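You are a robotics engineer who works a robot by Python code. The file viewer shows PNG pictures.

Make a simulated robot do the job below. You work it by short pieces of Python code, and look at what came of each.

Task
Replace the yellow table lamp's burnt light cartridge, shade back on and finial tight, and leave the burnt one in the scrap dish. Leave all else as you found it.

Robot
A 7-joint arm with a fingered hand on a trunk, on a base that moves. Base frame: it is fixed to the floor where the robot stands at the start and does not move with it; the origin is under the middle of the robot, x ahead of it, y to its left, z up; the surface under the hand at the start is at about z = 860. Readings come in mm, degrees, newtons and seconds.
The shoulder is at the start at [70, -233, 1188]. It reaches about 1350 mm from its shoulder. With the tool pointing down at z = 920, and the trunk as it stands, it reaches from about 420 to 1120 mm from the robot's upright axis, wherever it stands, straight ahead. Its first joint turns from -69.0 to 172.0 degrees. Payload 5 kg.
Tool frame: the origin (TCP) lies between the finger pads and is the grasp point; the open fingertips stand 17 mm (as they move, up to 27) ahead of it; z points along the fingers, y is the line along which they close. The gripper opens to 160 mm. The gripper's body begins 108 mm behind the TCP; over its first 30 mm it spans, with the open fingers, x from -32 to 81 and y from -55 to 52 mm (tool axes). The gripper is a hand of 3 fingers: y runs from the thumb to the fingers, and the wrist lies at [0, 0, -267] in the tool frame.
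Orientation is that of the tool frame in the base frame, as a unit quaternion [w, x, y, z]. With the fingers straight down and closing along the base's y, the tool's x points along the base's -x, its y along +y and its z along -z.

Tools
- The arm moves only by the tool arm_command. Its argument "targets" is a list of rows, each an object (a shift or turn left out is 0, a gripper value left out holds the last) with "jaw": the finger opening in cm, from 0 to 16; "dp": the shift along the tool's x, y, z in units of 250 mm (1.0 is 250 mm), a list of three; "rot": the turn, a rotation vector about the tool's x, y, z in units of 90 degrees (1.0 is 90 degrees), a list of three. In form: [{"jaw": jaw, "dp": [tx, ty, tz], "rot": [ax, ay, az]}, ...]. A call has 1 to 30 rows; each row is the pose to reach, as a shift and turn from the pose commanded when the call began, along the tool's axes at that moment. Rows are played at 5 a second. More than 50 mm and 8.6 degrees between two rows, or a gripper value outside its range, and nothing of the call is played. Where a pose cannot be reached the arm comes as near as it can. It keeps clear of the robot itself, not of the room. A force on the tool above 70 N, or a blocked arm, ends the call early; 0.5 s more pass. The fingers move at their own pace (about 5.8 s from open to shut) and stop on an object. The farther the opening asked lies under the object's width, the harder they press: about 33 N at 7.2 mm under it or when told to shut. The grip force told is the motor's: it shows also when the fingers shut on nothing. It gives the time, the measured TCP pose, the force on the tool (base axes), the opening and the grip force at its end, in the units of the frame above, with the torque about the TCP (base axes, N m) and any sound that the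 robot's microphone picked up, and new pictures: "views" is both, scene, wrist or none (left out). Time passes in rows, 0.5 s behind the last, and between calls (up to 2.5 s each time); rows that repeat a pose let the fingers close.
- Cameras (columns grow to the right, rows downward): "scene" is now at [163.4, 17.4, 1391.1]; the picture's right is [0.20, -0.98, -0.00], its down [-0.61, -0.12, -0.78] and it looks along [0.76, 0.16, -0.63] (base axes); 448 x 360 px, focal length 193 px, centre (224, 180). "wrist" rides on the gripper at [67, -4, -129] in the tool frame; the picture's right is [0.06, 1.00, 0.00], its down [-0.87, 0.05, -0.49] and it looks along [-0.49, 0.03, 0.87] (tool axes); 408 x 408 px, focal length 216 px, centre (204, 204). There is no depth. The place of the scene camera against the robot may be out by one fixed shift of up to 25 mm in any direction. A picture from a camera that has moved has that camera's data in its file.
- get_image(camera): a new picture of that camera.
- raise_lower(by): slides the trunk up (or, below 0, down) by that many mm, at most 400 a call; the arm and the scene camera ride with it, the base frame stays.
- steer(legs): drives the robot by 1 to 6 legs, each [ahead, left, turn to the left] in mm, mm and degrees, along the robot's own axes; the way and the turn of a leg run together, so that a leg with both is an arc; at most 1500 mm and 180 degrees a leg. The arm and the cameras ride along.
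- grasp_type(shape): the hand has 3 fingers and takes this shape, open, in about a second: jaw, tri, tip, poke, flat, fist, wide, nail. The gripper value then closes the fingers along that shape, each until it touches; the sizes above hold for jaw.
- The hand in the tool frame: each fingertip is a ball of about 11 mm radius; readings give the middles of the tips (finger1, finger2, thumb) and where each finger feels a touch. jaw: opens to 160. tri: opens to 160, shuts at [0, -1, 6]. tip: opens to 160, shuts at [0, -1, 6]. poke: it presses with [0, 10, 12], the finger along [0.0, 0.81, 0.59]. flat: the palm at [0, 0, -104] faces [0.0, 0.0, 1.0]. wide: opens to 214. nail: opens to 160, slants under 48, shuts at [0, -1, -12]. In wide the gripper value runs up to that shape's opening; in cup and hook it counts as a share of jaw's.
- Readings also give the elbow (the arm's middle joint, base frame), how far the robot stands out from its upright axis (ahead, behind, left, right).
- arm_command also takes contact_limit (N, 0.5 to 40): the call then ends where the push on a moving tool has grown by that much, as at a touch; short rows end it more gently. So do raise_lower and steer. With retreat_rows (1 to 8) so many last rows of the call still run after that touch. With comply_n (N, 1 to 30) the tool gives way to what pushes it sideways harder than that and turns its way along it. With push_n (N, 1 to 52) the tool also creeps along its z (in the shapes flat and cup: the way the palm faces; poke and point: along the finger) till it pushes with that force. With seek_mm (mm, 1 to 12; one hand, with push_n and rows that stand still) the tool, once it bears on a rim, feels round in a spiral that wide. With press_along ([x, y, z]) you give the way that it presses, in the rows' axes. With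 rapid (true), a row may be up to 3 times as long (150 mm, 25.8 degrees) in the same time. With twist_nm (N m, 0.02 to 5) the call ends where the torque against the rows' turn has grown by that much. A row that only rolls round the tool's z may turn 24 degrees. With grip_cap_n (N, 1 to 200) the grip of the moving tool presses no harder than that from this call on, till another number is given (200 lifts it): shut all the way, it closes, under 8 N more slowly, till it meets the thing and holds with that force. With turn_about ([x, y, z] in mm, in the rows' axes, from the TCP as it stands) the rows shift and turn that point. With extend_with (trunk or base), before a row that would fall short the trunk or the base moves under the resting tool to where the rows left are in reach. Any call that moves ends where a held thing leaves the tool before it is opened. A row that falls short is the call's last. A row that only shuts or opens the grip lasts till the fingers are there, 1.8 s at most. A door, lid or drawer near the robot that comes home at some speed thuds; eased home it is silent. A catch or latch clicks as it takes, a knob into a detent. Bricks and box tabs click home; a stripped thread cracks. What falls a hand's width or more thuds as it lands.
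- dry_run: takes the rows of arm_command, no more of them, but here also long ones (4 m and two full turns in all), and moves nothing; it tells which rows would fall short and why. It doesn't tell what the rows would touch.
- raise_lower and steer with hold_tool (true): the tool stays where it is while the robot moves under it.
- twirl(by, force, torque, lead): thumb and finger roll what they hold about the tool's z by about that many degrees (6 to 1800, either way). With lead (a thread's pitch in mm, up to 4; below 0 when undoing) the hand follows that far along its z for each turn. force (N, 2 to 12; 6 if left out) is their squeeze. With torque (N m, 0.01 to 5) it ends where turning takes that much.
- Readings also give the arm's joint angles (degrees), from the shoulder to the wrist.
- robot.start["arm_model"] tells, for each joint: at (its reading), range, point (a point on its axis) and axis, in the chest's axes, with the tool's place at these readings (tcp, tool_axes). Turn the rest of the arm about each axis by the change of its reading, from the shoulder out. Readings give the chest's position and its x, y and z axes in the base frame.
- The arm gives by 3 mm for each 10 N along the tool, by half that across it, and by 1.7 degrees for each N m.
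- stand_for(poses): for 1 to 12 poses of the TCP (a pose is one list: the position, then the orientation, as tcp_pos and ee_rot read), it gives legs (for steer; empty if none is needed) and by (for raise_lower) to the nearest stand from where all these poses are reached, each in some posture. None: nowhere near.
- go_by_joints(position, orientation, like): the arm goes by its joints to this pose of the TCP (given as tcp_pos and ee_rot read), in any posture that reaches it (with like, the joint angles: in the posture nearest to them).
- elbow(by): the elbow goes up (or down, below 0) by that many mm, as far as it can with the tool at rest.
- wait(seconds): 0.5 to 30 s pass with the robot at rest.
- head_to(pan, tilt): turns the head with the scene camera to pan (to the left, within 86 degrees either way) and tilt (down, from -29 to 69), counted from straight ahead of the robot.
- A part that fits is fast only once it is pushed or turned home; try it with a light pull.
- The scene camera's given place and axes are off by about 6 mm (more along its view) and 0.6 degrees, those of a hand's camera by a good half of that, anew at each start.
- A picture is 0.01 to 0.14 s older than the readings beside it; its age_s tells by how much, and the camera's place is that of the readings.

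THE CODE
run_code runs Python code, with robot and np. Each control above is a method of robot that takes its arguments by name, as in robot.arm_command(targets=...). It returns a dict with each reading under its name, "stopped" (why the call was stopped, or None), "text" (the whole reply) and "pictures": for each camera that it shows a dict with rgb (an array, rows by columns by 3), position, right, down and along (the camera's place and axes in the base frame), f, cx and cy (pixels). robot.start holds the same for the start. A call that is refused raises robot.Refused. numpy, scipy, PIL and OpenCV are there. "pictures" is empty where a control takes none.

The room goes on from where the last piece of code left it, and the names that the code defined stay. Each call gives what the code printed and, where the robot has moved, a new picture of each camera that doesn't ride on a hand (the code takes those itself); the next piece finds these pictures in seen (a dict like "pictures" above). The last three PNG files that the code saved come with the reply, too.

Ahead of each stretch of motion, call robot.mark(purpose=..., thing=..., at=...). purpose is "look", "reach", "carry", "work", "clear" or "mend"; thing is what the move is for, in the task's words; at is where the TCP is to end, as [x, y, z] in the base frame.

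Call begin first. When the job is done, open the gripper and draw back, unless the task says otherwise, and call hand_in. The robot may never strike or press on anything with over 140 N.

Request:
begin()

```text
The code runs in /workdir/runs/start0.
clock: 0.0
tcp_pos: [683.7, -112.2, 1258.6]
ee_rot: [0.0, 0.0, 1.0, 0.001]
wrist_force: [-0.3, 1.0, 0.7]
wrist_torque: [0.01, 0.01, -0.01]
finger_gap: 159.8
grasp_force: 0.0
shape: jaw
fingertips: [[14.6, 89.9, 7.5], [-14.9, 90.0, 6.5], [-0.3, -91.5, 5.6]]
joint angles: [143.6, 25.3, -115.6, 100.3, -83.7, 46.3, 66.4]
elbow: [393.5, -443.0, 1598.5]
trunk travel left (down, up): [-578.0, 362.0]
robot x, y, heading: [-0.9, -2.7, -0.1]
stands out: [749.0, 280.0, 280.0, 539.0]
chest position: [4.9, -3.3, 1187.2]
chest axes: [[1.0, 0.0, -0.0039], [0.0, 1.0, 0.003], [0.0039, -0.003, 1.0]]
head pan, tilt: [11.3, 38.5]
at 0 s; pictures: scene
```

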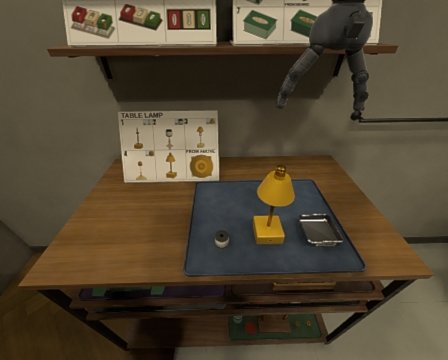

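```python
import numpy as np, cv2
from PIL import Image
print(robot.start.keys())
print(robot.start['arm_model'])
s=robot.get_image(camera='scene'); w=robot.get_image(camera='wrist')
print(s['text']); print(w['text'])
S0=s['pictures']['scene']; W0=w['pictures']['wrist']
for p in (S0,W0): print({k:v for k,v in p.items() if k!='rgb'})
def save(p,name,box=None,sc=3):
    im=p['rgb'] if isinstance(p,dict) else p
    im=np.asarray(im).astype(np.uint8)
    if box: im=im[box[1]:box[3],box[0]:box[2]]
    im=cv2.resize(im,None,fx=sc,fy=sc,interpolation=cv2.INTER_CUBIC)
    Image.fromarray(im).save(name)
save(S0,'a.png',(110,100,230,190),9)
save(S0,'b.png',(180,150,370,285),6)
save(W0,'c.png',None,2.5)
```

```text
dict_keys(['stopped', 'text', 'clock', 'tcp_pos', 'ee_rot', 'wrist_force', 'wrist_torque', 'finger_gap', 'grasp_force', 'shape', 'fingertips', 'joint angles', 'elbow', 'trunk travel left (down, up)', 'robot x, y, heading', 'stands out', 'chest position', 'chest axes', 'head pan, tilt', 'pictures', 'arm_model'])
{'at': [143.61, 25.32, -115.57, 100.25, -83.7, 46.32, 66.35], 'range': [[-66.0, 170.0], [-23.0, 147.0], [-147.0, 147.0], [2.0, 144.0], [-84.0, 84.0], [-115.0, 115.0], [-172.0, 172.0]], 'point': [[65.4, -141.7, 1.2], [65.4, -229.6, 1.5], [155.2, -301.3, 124.7], [386.7, -437.8, 414.1], [610.5, -75.6, 409.0], [673.4, -103.2, 344.5], [673.8, -103.5, 289.5]], 'axis': [[0.0, -1.0, 0.003], [0.8073, -0.0018, -0.5902], [0.5335, -0.4255, 0.731], [-0.6192, 0.3923, 0.6802], [0.6275, -0.2735, 0.729], [0.4012, 0.916, -0.0017], [0.007, -0.0049, -1.0]], 'slides': [False, False, False, False, False, False, False], 'tcp': [675.3, -104.6, 77.8], 'tool_axes': [[-1.0, 0.0001, -0.007], [0.0001, 1.0, -0.0049], [0.007, -0.0049, -1.0]]}
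taken
taken
{'position': array([ 163.4,   17.4, 1391.1]), 'right': array([ 0.1963, -0.9805, -0.0037]), 'down': array([-0.6135, -0.1198, -0.7806]), 'along': array([ 0.7649,  0.1555, -0.6251]), 'f': 192.7, 'cx': 224.0, 'cy': 180.0, 'age_s': 0.037}
{'position': array([ 619.2, -117.5, 1387.6]), 'right': array([-6.220e-02,  9.981e-01,  6.000e-04]), 'down': array([0.8689, 0.0539, 0.4919]), 'along': array([ 0.4909,  0.0312, -0.8706]), 'f': 216.5, 'cx': 204.0, 'cy': 204.0, 'age_s': 0.047}
at 0 s; pictures: a.png, b.png, c.png
```

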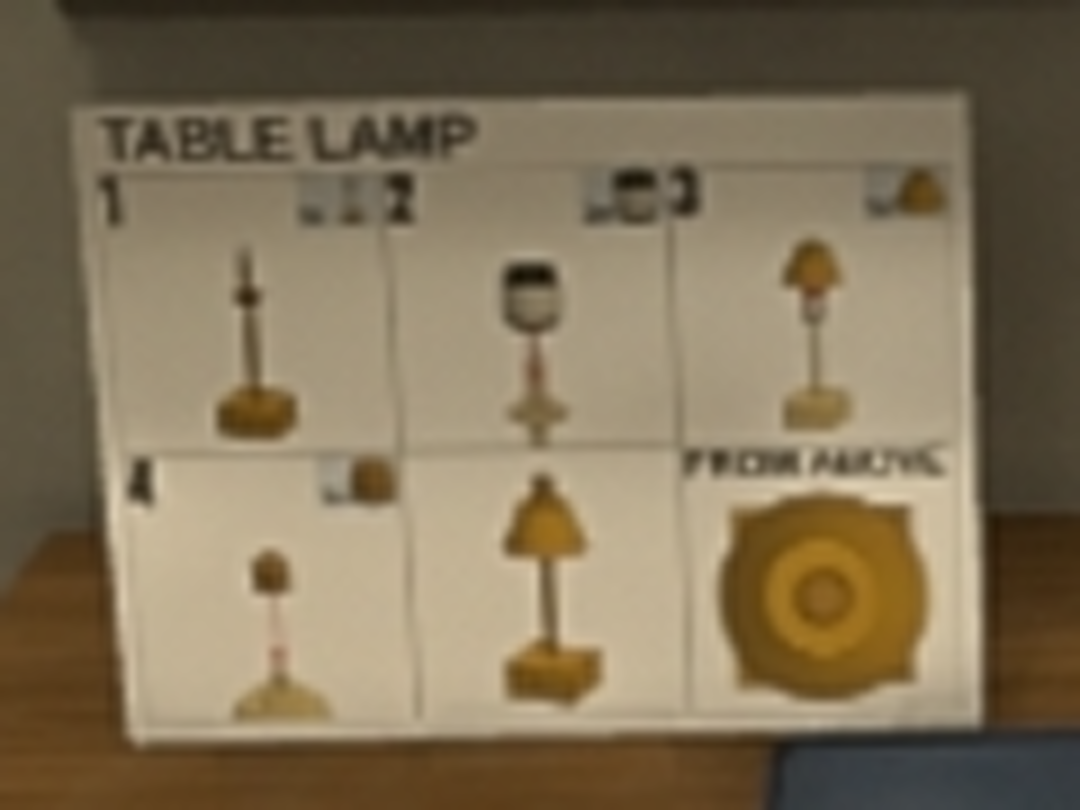

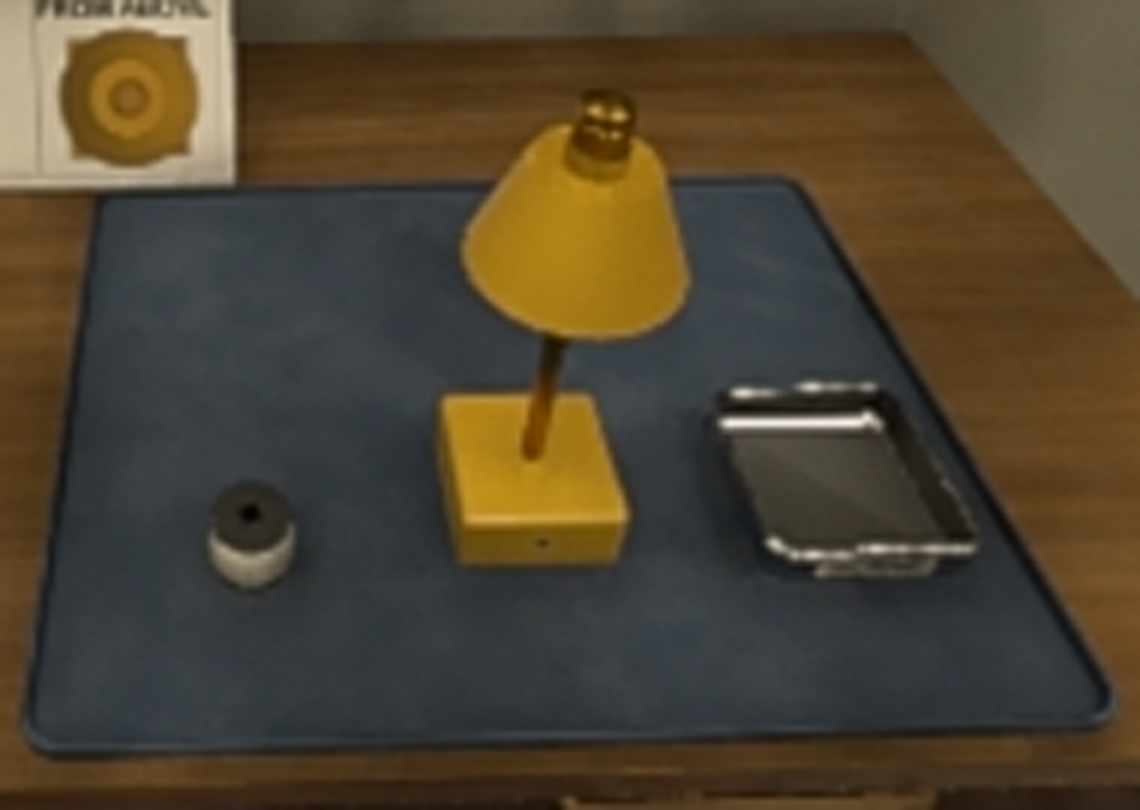

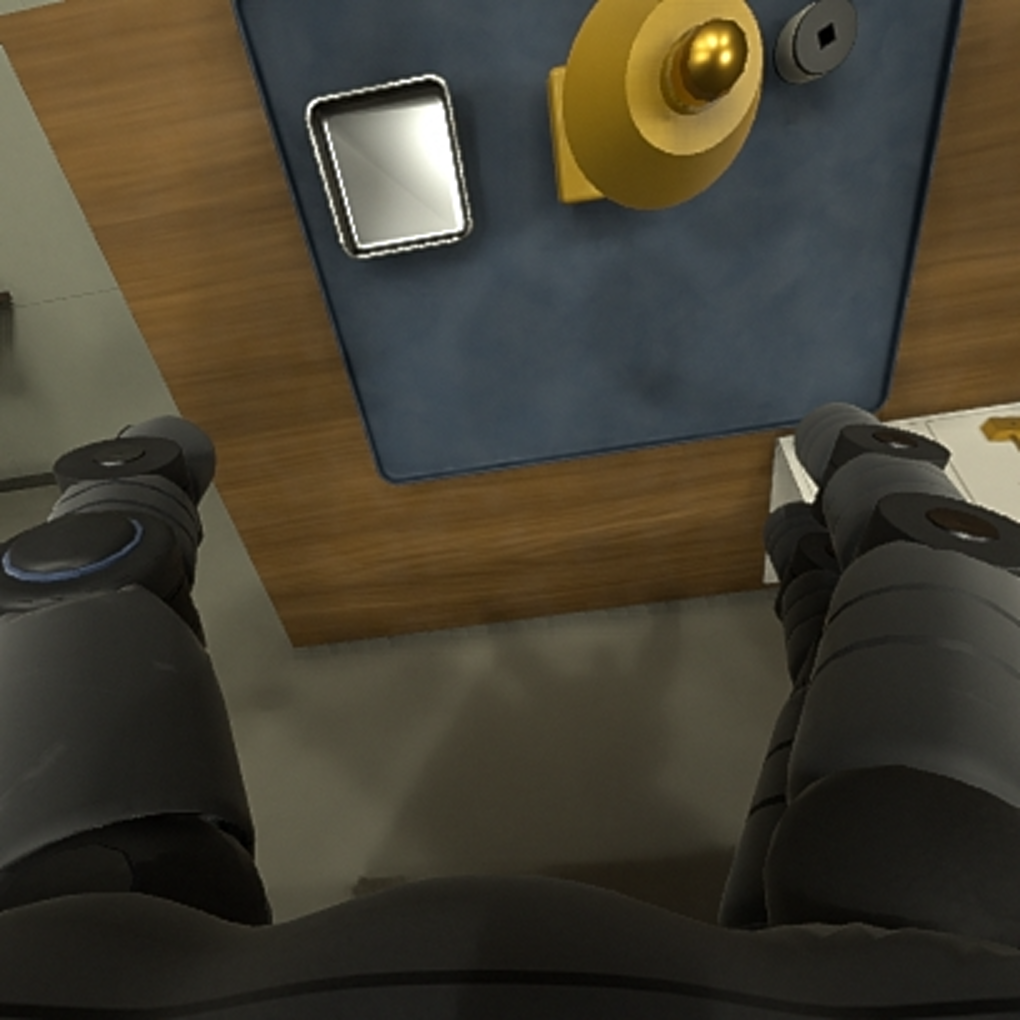

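```python
def avg(cam,n=6):
    ps=[robot.get_image(camera=cam)['pictures'][cam] for i in range(n)]
    p=dict(ps[-1]); p['rgb']=np.mean([q['rgb'].astype(float) for q in ps],0)
    return p
S0=avg('scene',10); W0=avg('wrist',10)
def saveg(p,name,box,sc=8,step=10,gain=1.0):
    im=np.clip(np.asarray(p['rgb'],float)*gain,0,255).astype(np.uint8)[box[1]:box[3],box[0]:box[2]]
    im=cv2.resize(im,None,fx=sc,fy=sc,interpolation=cv2.INTER_CUBIC).copy()
    # ticks: continuous coords (pixel i spans i..i+1)
    for x in range((box[0]//step+1)*step,box[2],step):
        X=int((x-box[0])*sc); cv2.line(im,(X,0),(X,8),(255,255,255),1); cv2.putText(im,str(x),(X-12,22),0,0.4,(0,255,255),1)
        for y in range((box[1]//step+1)*step,box[3],step):
            Y=int((y-box[1])*sc); cv2.circle(im,(X,Y),1,(0,255,255),-1)
    for y in range((box[1]//step+1)*step,box[3],step):
        Y=int((y-box[1])*sc); cv2.line(im,(0,Y),(8,Y),(255,255,255),1); cv2.putText(im,str(y),(10,Y+4),0,0.4,(0,255,255),1)
    Image.fromarray(im).save(name)
saveg(S0,'a.png',(205,155,305,255),10)
saveg(W0,'b.png',(210,0,350,95),8)
saveg(S0,'c.png',(115,105,225,190),10,step=1000)
```

```text
at 0 s; pictures: a.png, b.png, c.png
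```

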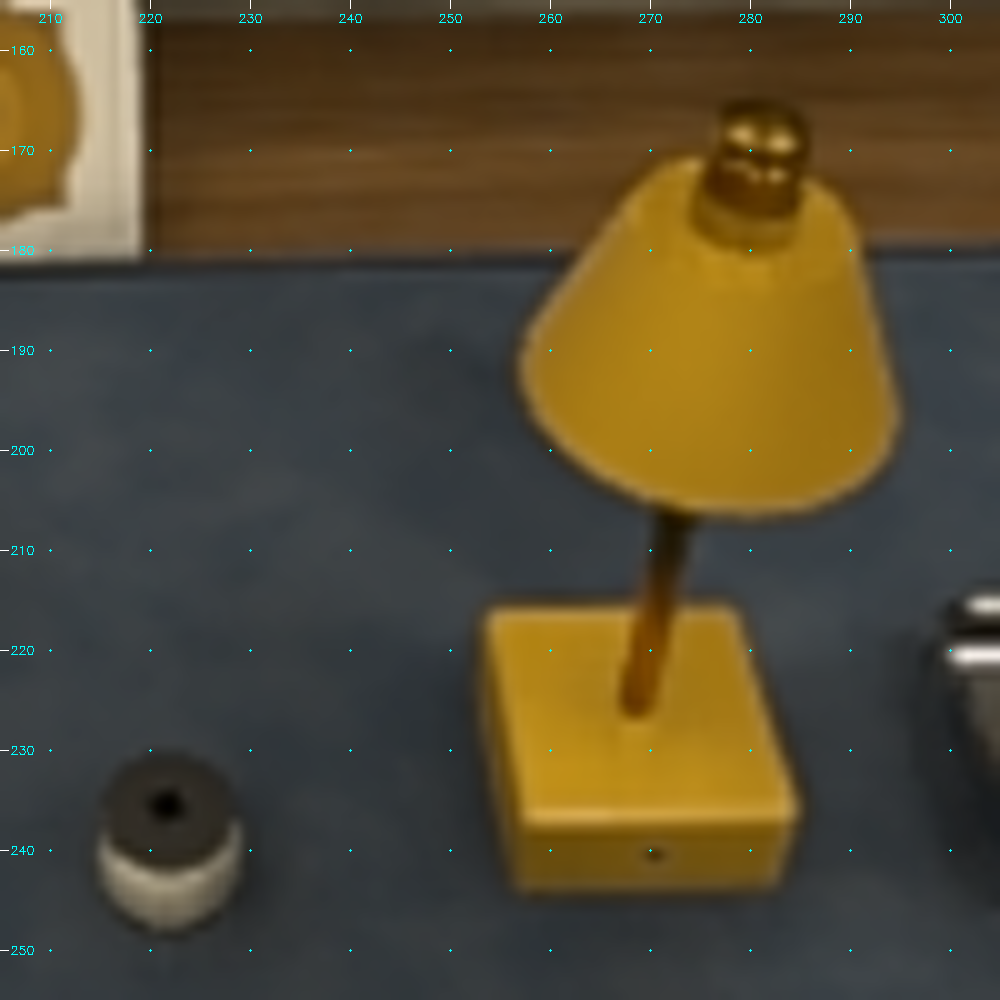

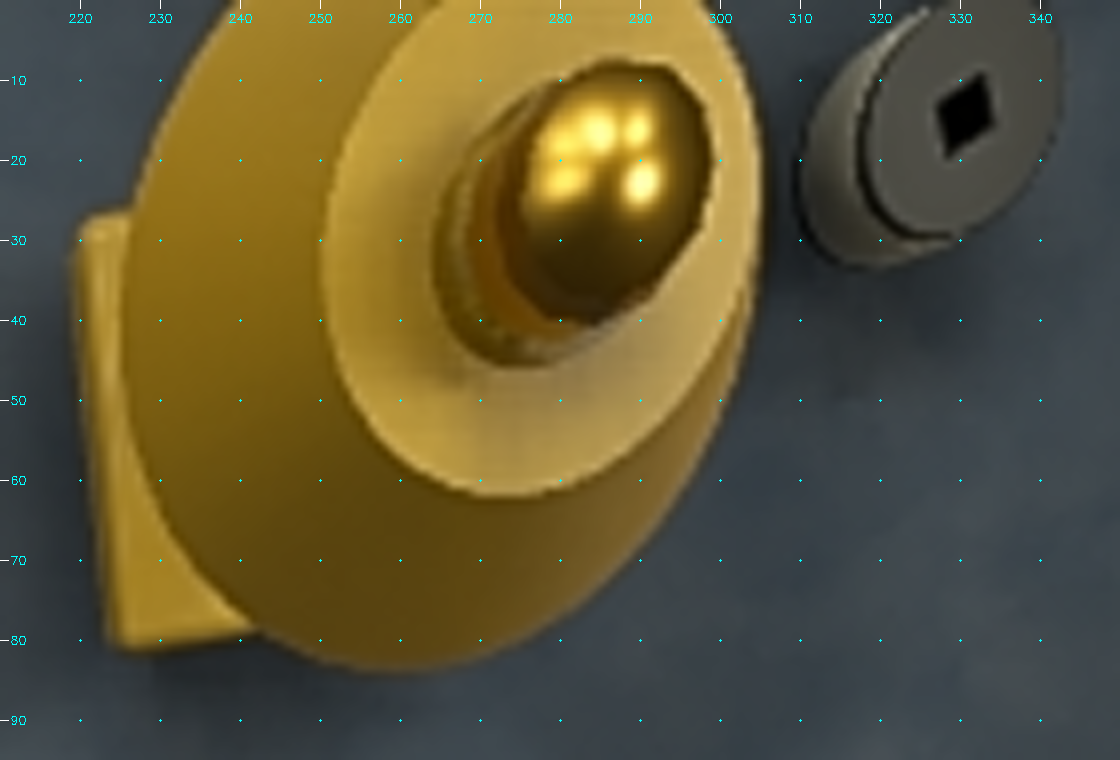

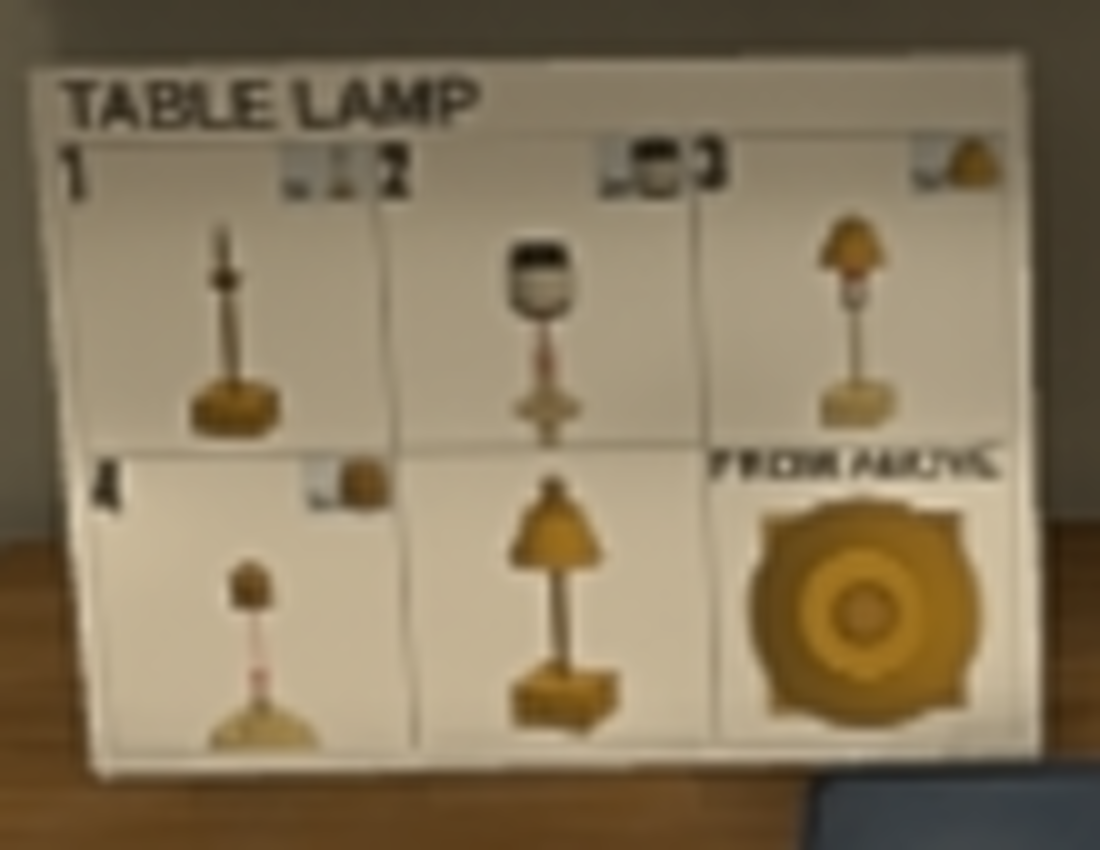

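```python
from scipy.spatial.transform import Rotation as Rot
from scipy.optimize import least_squares
np.set_printoptions(precision=2,suppress=True)
def ray(p,u,v):
    d=p['along']+p['right']*(u-p['cx'])/p['f']+p['down']*(v-p['cy'])/p['f']
    return np.array(p['position'],float), d/np.linalg.norm(d)
def onz(p,u,v,z):
    o,d=ray(p,u,v); return o+d*(z-o[2])/d[2]
def proj(p,X):
    X=np.asarray(X,float)-p['position']
    z=X@p['along']
    return np.stack([p['cx']+p['f']*(X@p['right'])/z,p['cy']+p['f']*(X@p['down'])/z],-1)
def tri(*obs):
    A=np.zeros((3,3));b=np.zeros(3);rs=[]
    for p,u,v in obs:
        o,d=ray(p,u,v);M=np.eye(3)-np.outer(d,d);A+=M;b+=M@o;rs.append((o,M))
    X=np.linalg.solve(A,b)
    return X,[round(float(np.linalg.norm(M@(X-o))),1) for o,M in rs]
print('cart hole',tri((S0,221.7,235.5),(W0,330.6,14.4)))
print('base far right corner',tri((S0,278.6,215.7),(W0,224.5,80.5)))
print('base near right corner',tri((S0,284.7,236.5),(W0,220.5,27.5)))
print('finial ball',tri((S0,281.2,169.5),(W0,287,23)))
saveg(S0,'a.png',(180,150,375,285),6)
saveg(W0,'b.png',(80,0,400,270),3,step=20)
saveg(W0,'c.png',(110,20,200,110),10,step=10)
```

```text
cart hole (array([503.73,  95.21, 898.02]), [0.9, 0.9])
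base far right corner (array([614.99, -76.06, 898.26]), [1.1, 1.1])
base near right corner (array([534.38, -92.01, 900.2 ]), [1.3, 1.3])
finial ball (array([ 564.38,  -41.54, 1118.49]), [1.5, 1.5])
at 0 s; pictures: a.png, b.png, c.png
```

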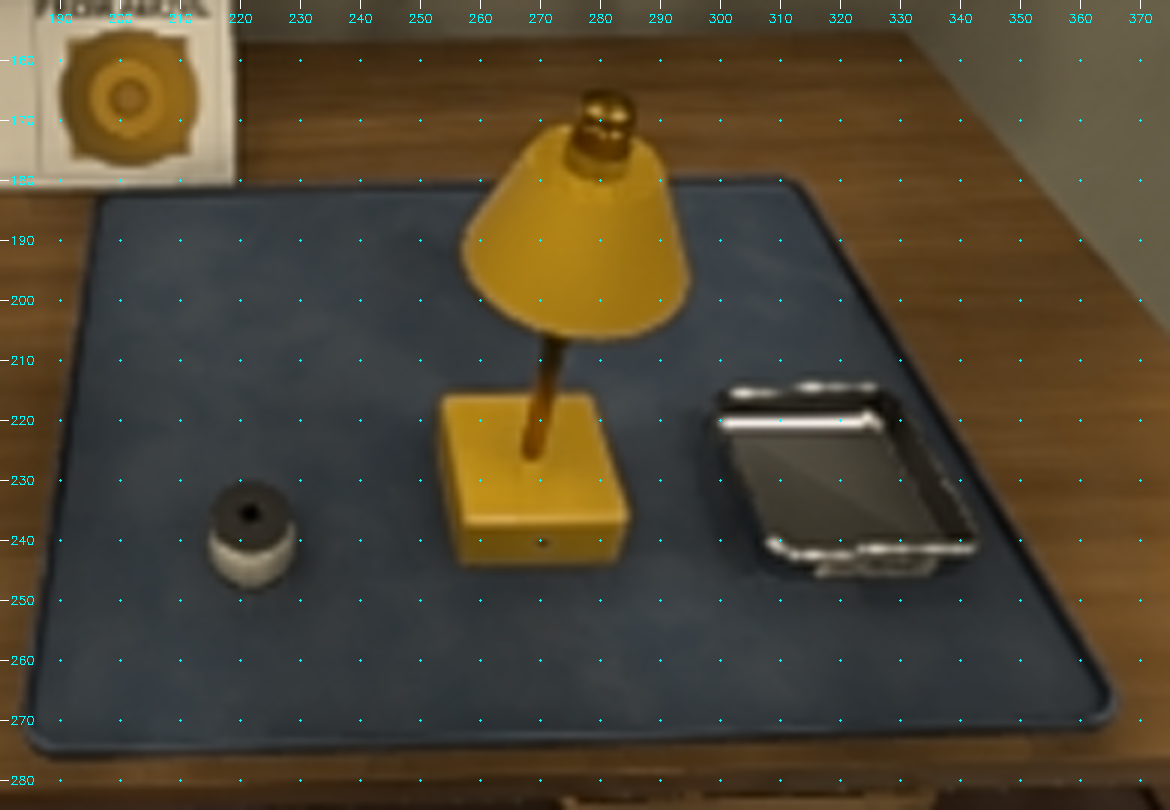

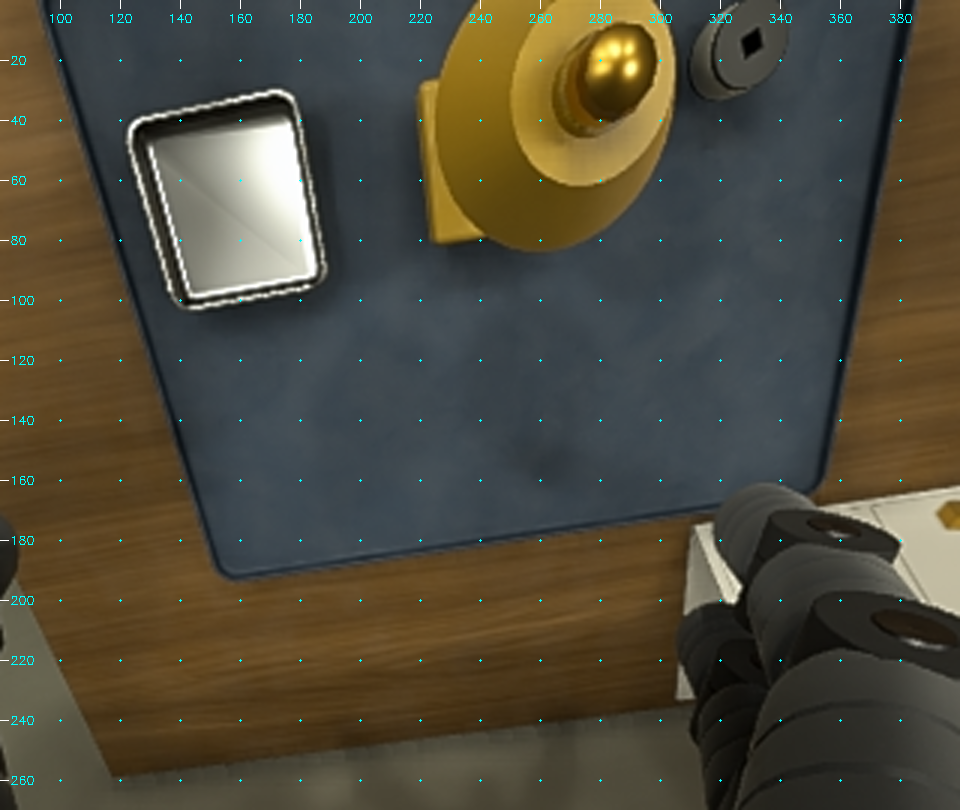

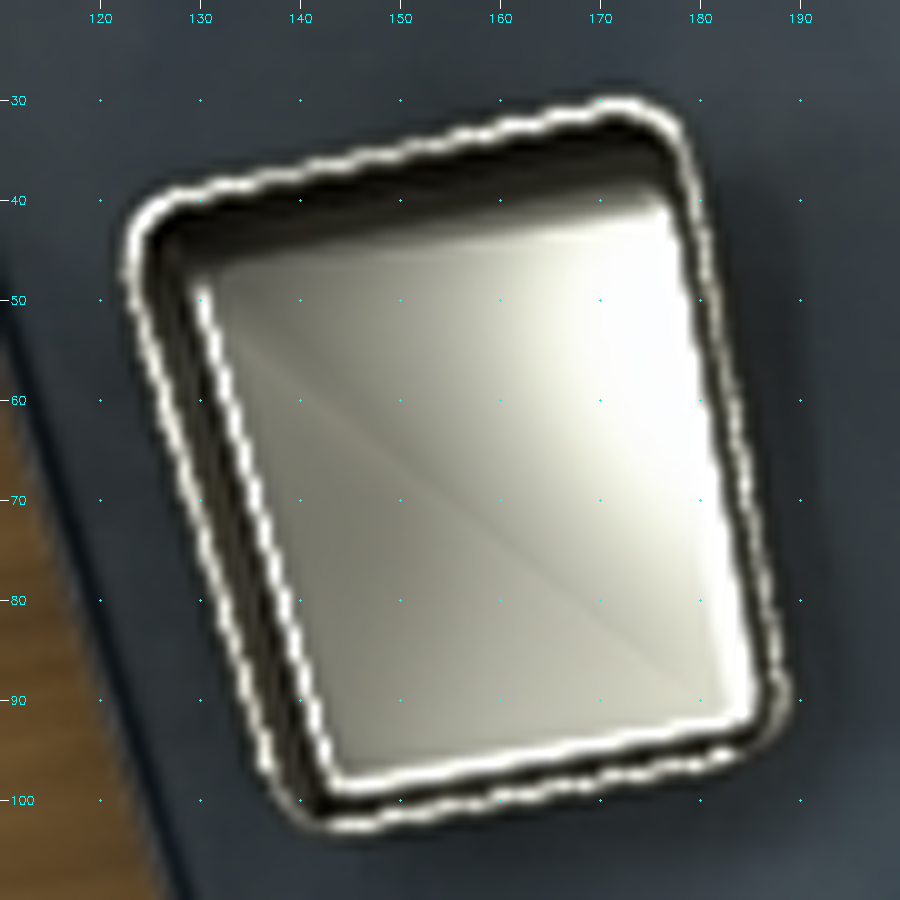

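```python
print('mat corner',tri((S0,312.5,179.7),(W0,153.5,194)))
print('mat corner2',tri((S0,196.3,182),(W0,355,164.5)))
print('table corner',tri((S0,331,155.5),(W0,117.5,259)))
print('dish rim near right',tri((S0,343.5,241.5),(W0,122.3,40.5)))
print('dish rim near left',tri((S0,308.5,242.7),(W0,178,29)))
print('dish rim far right',tri((S0,327,214),(W0,139,103.5)))
print('dish rim far left',tri((S0,298.5,215.5),(W0,189,95)))
print('base top corners',[onz(S0,u,v,899) for u,v in[(253.5,215.7),(278.6,215.7),(284.7,236.5),(257.3,237.2)]])
print('stem foot',onz(S0,268.7,225.6,899))
saveg(S0,'a.png',(260,60,390,130),8,gain=1.6)
print(proj(S0,[[683.7-14.6,-112.2+89.9,1258.6-7.5],[683.7+14.9,-112.2+90,1258.6-6.5],[684,-112.2-91.5,1258.6-5.6]]))
print(proj(W0,[[683.7-14.6,-112.2+89.9,1258.6-7.5],[683.7+14.9,-112.2+90,1258.6-6.5],[684,-112.2-91.5,1258.6-5.6]]))
saveg(W0,'b.png',(0,140,408,280),3,step=20,gain=1.6)
save(S0,'c.png',None,2.5)
```

```text
mat corner (array([ 897.28, -237.31,  854.52]), [2.0, 2.0])
mat corner2 (array([774.42, 267.27, 865.55]), [4.5, 4.5])
table corner (array([1163.52, -377.12,  836.5 ]), [1.8, 1.8])
dish rim near right (array([ 562.79, -270.28,  884.33]), [3.6, 3.6])
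dish rim near left (array([ 538.95, -166.92,  882.59]), [3.3, 3.3])
dish rim far right (array([ 669.17, -247.  ,  883.03]), [5.2, 5.2])
dish rim far left (array([ 645.62, -146.23,  880.47]), [0.8, 0.8])
base top corners [array([598.65,   6.67, 899.  ]), array([614.7 , -74.86, 899.  ]), array([535.64, -91.06, 899.  ]), array([517.34, -11.01, 899.  ])]
stem foot [567.23 -43.48 899.  ]
[[281.1   99.24]
 [280.78  95.43]
 [360.77 100.76]]
[[339.9  176.39]
 [325.98 214.12]
 [ 70.6  182.47]]
at 0 s; pictures: a.png, b.png, c.png
```

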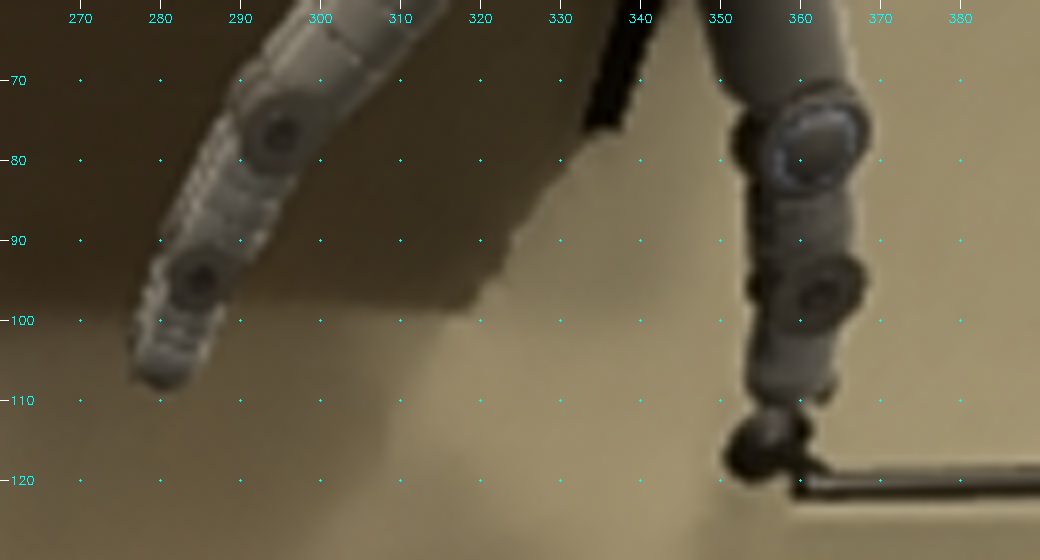

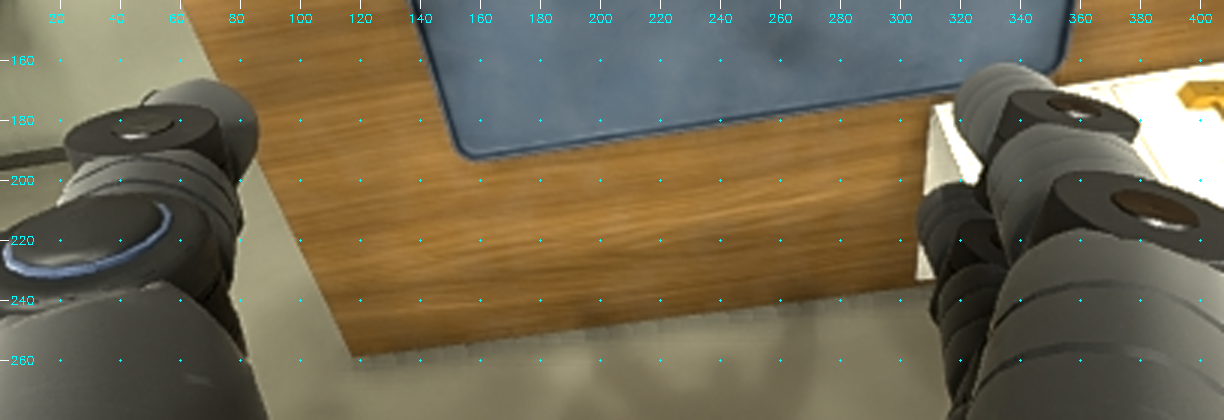

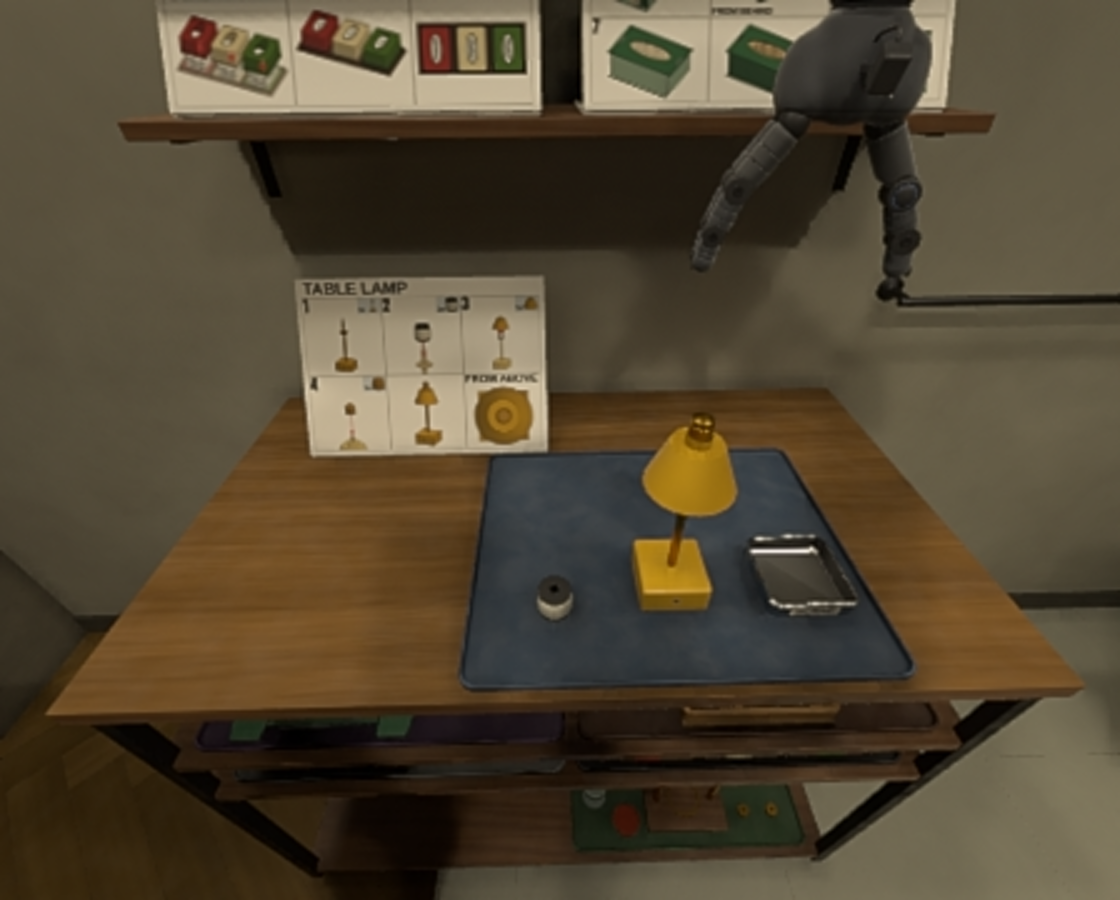

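```python
def Rq(q): return Rot.from_quat([q[1],q[2],q[3],q[0]])
def qR(R): x=R.as_quat(); return [float(x[3]),float(x[0]),float(x[1]),float(x[2])]
RD=Rq([0,0,1,0])
def Ryaw(a): return Rot.from_euler('z',a,degrees=True)*RD
P=[[565,-42,1220],[565,-42,1120],[565,-42,1060],[504,95,880],[604,-208,885],[680,90,875],[700,-80,900]]
for yaw in (-90,-60,-30,0,30,60,90):
    r=robot.stand_for(poses=[p+qR(Ryaw(yaw)) for p in P])
    print(yaw,r['text'])
cur_p=np.array(robot.start['tcp_pos']);cur_R=Rq(robot.start['ee_rot'])
def rowfor(p,R,jaw=None,p0=None,R0=None):
    p0=cur_p if p0 is None else p0; R0=cur_R if R0 is None else R0
    r={'dp':(R0.inv().apply(np.asarray(p,float)-p0)/250).tolist(),'rot':((R0.inv()*R).as_rotvec()/(np.pi/2)).tolist()}
    if jaw is not None: r['jaw']=float(jaw)
    return r
for yaw in (-30,0,30,60,90):
    r=robot.dry_run(targets=[rowfor(p,Ryaw(yaw)) for p in P])
    print(yaw,r['text'])
print(r.keys())
```

```text
-90 legs: []
by: 0.0
-60 legs: []
by: 0.0
-30 legs: []
by: 0.0
0 legs: []
by: 0.0
30 legs: []
by: 0.0
60 legs: []
by: 0.0
90 legs: []
by: 0.0
-30 every row is in reach
fingertips at the last pose, as now bent (base frame): [[732.0, 6.0, 894.0], [758.0, -9.0, 894.0], [654.0, -159.0, 896.0]]
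0 every row is in reach
fingertips at the last pose, as now bent (base frame): [[685.0, 11.0, 894.0], [715.0, 11.0, 894.0], [700.0, -171.0, 896.0]]
30 every row is in reach
fingertips at the last pose, as now bent (base frame): [[642.0, -9.0, 894.0], [668.0, 6.0, 894.0], [746.0, -159.0, 896.0]]
60 every row is in reach
fingertips at the last pose, as now bent (base frame): [[615.0, -47.0, 894.0], [630.0, -21.0, 894.0], [780.0, -125.0, 896.0]]
90 every row is in reach
fingertips at the last pose, as now bent (base frame): [[610.0, -94.0, 894.0], [610.0, -64.0, 894.0], [792.0, -79.0, 896.0]]
dict_keys(['stopped', 'text', 'every row is in reach', 'fingertips at the last pose, as now bent (base frame)', 'pictures'])
at 0 s; pictures: scene
```

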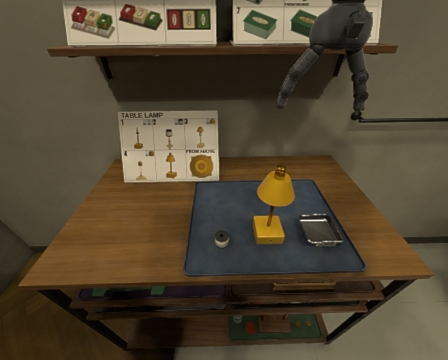

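```python
LOG=[]
def upd(r,show=True):
    global cur_p,cur_R,last
    last=r
    cur_p=np.array(r['tcp_pos'],float);cur_R=Rq(r['ee_rot'])
    LOG.append(r)
    if show: print(r['text'])
    return r
def smoothpath(pts,rad=40):
    pts=[np.asarray(p,float) for p in pts]
    out=[pts[0]]
    for i in range(1,len(pts)-1):
        a,b,c=pts[i-1],pts[i],pts[i+1]
        r1=min(rad,np.linalg.norm(b-a)*(0.5 if i>1 else 0.9)); r2=min(rad,np.linalg.norm(c-b)*(0.5 if i<len(pts)-2 else 0.9))
        s=b+(a-b)/np.linalg.norm(a-b)*r1; e=b+(c-b)/np.linalg.norm(c-b)*r2
        for t in np.linspace(0,1,15): out.append((1-t)**2*s+2*t*(1-t)*b+t*t*e)
    out.append(pts[-1]); return np.array(out)
def plan(pts,R=None,jaw=None,step=30,rad=40,nmin=2,jaw_from=0.0,p0=None,R0=None):
    p0=cur_p if p0 is None else p0; R0=cur_R if R0 is None else R0
    R=R0 if R is None else R
    path=smoothpath([p0]+list(pts),rad)
    s=np.r_[0,np.cumsum(np.linalg.norm(np.diff(path,axis=0),axis=1))]
    rv=(R0.inv()*R).as_rotvec()
    n=int(max(nmin,np.ceil(1.3*s[-1]/step),np.ceil(1.3*np.degrees(np.linalg.norm(rv))/8)))
    n=min(n,30)
    rows=[]
    for k in range(1,n+1):
        t=k/n; e=0.4*t+0.6*(3*t*t-2*t**3)
        p=np.array([np.interp(e*s[-1],s,path[:,j]) for j in range(3)])
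        rows.append(rowfor(p,R0*Rot.from_rotvec(rv*e),jaw if t>jaw_from else None,p0,R0))
    return rows
robot.mark(purpose='reach',thing='finial',at=[566,-42,1120])
r=upd(robot.grasp_type(shape='tip'))
r=upd(robot.arm_command(targets=plan([[566,-42,1190]],RD,jaw=6.0,step=22)))
S1=avg('scene');W1=avg('wrist')
saveg(W1,'a.png',(0,0,408,408),2.5,step=20)
saveg(S1,'b.png',(220,90,350,255),6)
```

```text
clock: 0.9
tcp_pos: [683.7, -111.7, 1258.3]
ee_rot: [-0.001, 0.0, 1.0, 0.001]
wrist_force: [-0.2, -0.3, 0.5]
wrist_torque: [0.04, 0.0, -0.02]
finger_gap: 159.8
grasp_force: 0.1
shape: tip
fingertips: [[14.6, 89.9, 7.5], [-14.9, 90.0, 6.5], [-0.3, -91.5, 5.6]]
joint angles: [143.6, 25.3, -115.5, 100.2, -83.7, 46.4, 66.4]
elbow: [392.6, -443.6, 1601.2]
trunk travel left (down, up): [-578.0, 362.0]
robot x, y, heading: [-0.9, -2.7, -0.1]
stands out: [749.0, 280.0, 280.0, 539.0]
chest position: [4.9, -3.3, 1187.2]
chest axes: [[1.0, 0.0, -0.0039], [0.0, 1.0, 0.003], [0.0039, -0.003, 1.0]]
head pan, tilt: [11.3, 38.5]
clock: 4.0
tcp_pos: [566.4, -40.8, 1193.7]
ee_rot: [0.0, 0.0, 1.0, 0.0]
wrist_force: [-0.3, 0.4, -0.2]
wrist_torque: [-0.05, 0.03, 0.0]
finger_gap: 59.8
grasp_force: 0.1
shape: tip
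fingertips: [[14.9, 40.5, 5.9], [-15.3, 40.0, 5.7], [0.1, -42.4, 4.6]]
joint angles: [147.0, 24.7, -113.6, 119.2, -66.5, 45.5, 93.2]
elbow: [366.2, -436.7, 1619.5]
joints allow a turn about the tool's z of: [80.0, -270.0]
trunk travel left (down, up): [-578.0, 362.0]
robot x, y, heading: [-0.9, -2.7, -0.1]
stands out: [621.0, 280.0, 280.0, 530.0]
chest position: [4.0, -3.2, 1188.3]
chest axes: [[1.0, 0.0, -0.0034], [0.0, 1.0, 0.0028], [0.0034, -0.0028, 1.0]]
head pan, tilt: [11.3, 38.5]
at 4 s; pictures: scene, a.png, b.png
```

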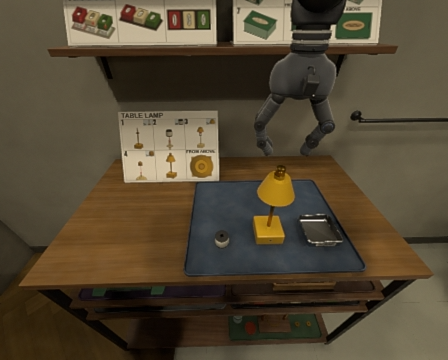

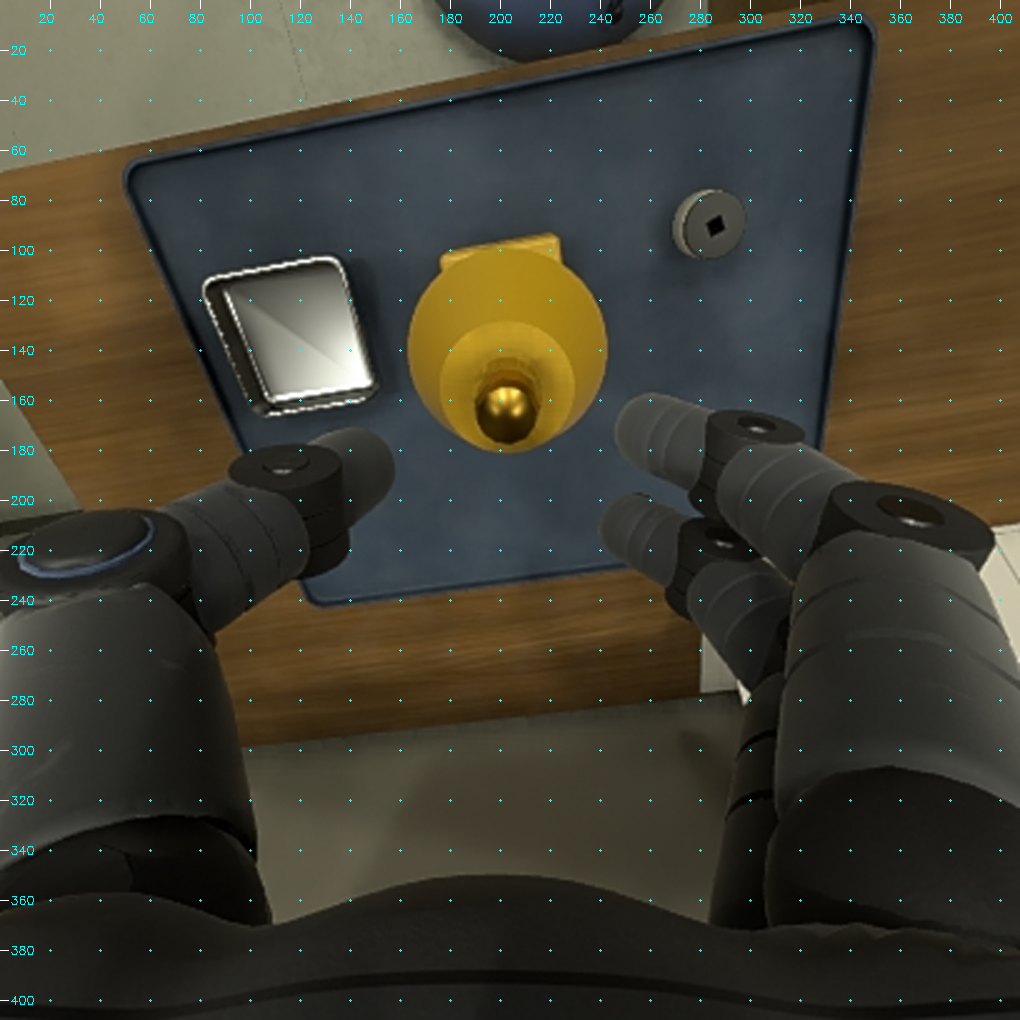

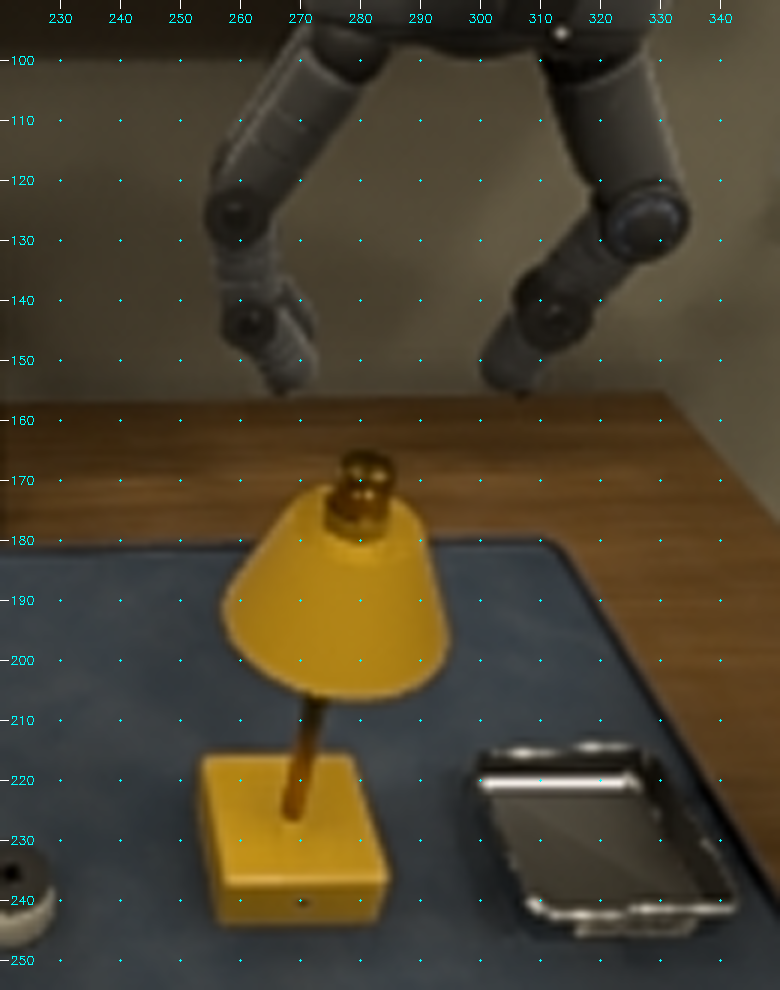

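```python
for p in (S1,W1): print({k:v for k,v in p.items() if k!='rgb'})
saveg(W1,'a.png',(150,85,260,195),10)
saveg(W1,'b.png',(255,65,315,125),14)
saveg(W1,'c.png',(110,140,300,250),6,gain=1.7)
```

```text
{'position': array([ 162.7,   17.7, 1391.7]), 'right': array([ 0.2 , -0.98, -0.  ]), 'down': array([-0.61, -0.12, -0.78]), 'along': array([ 0.77,  0.16, -0.62]), 'f': 192.7, 'cx': 224.0, 'cy': 180.0, 'age_s': 0.043}
{'position': array([ 500.4,  -44.6, 1321.4]), 'right': array([-0.06,  1.  , -0.  ]), 'down': array([0.87, 0.05, 0.49]), 'along': array([ 0.49,  0.03, -0.87]), 'f': 216.5, 'cx': 204.0, 'cy': 204.0, 'age_s': 0.02}
at 4 s; pictures: a.png, b.png, c.png
```

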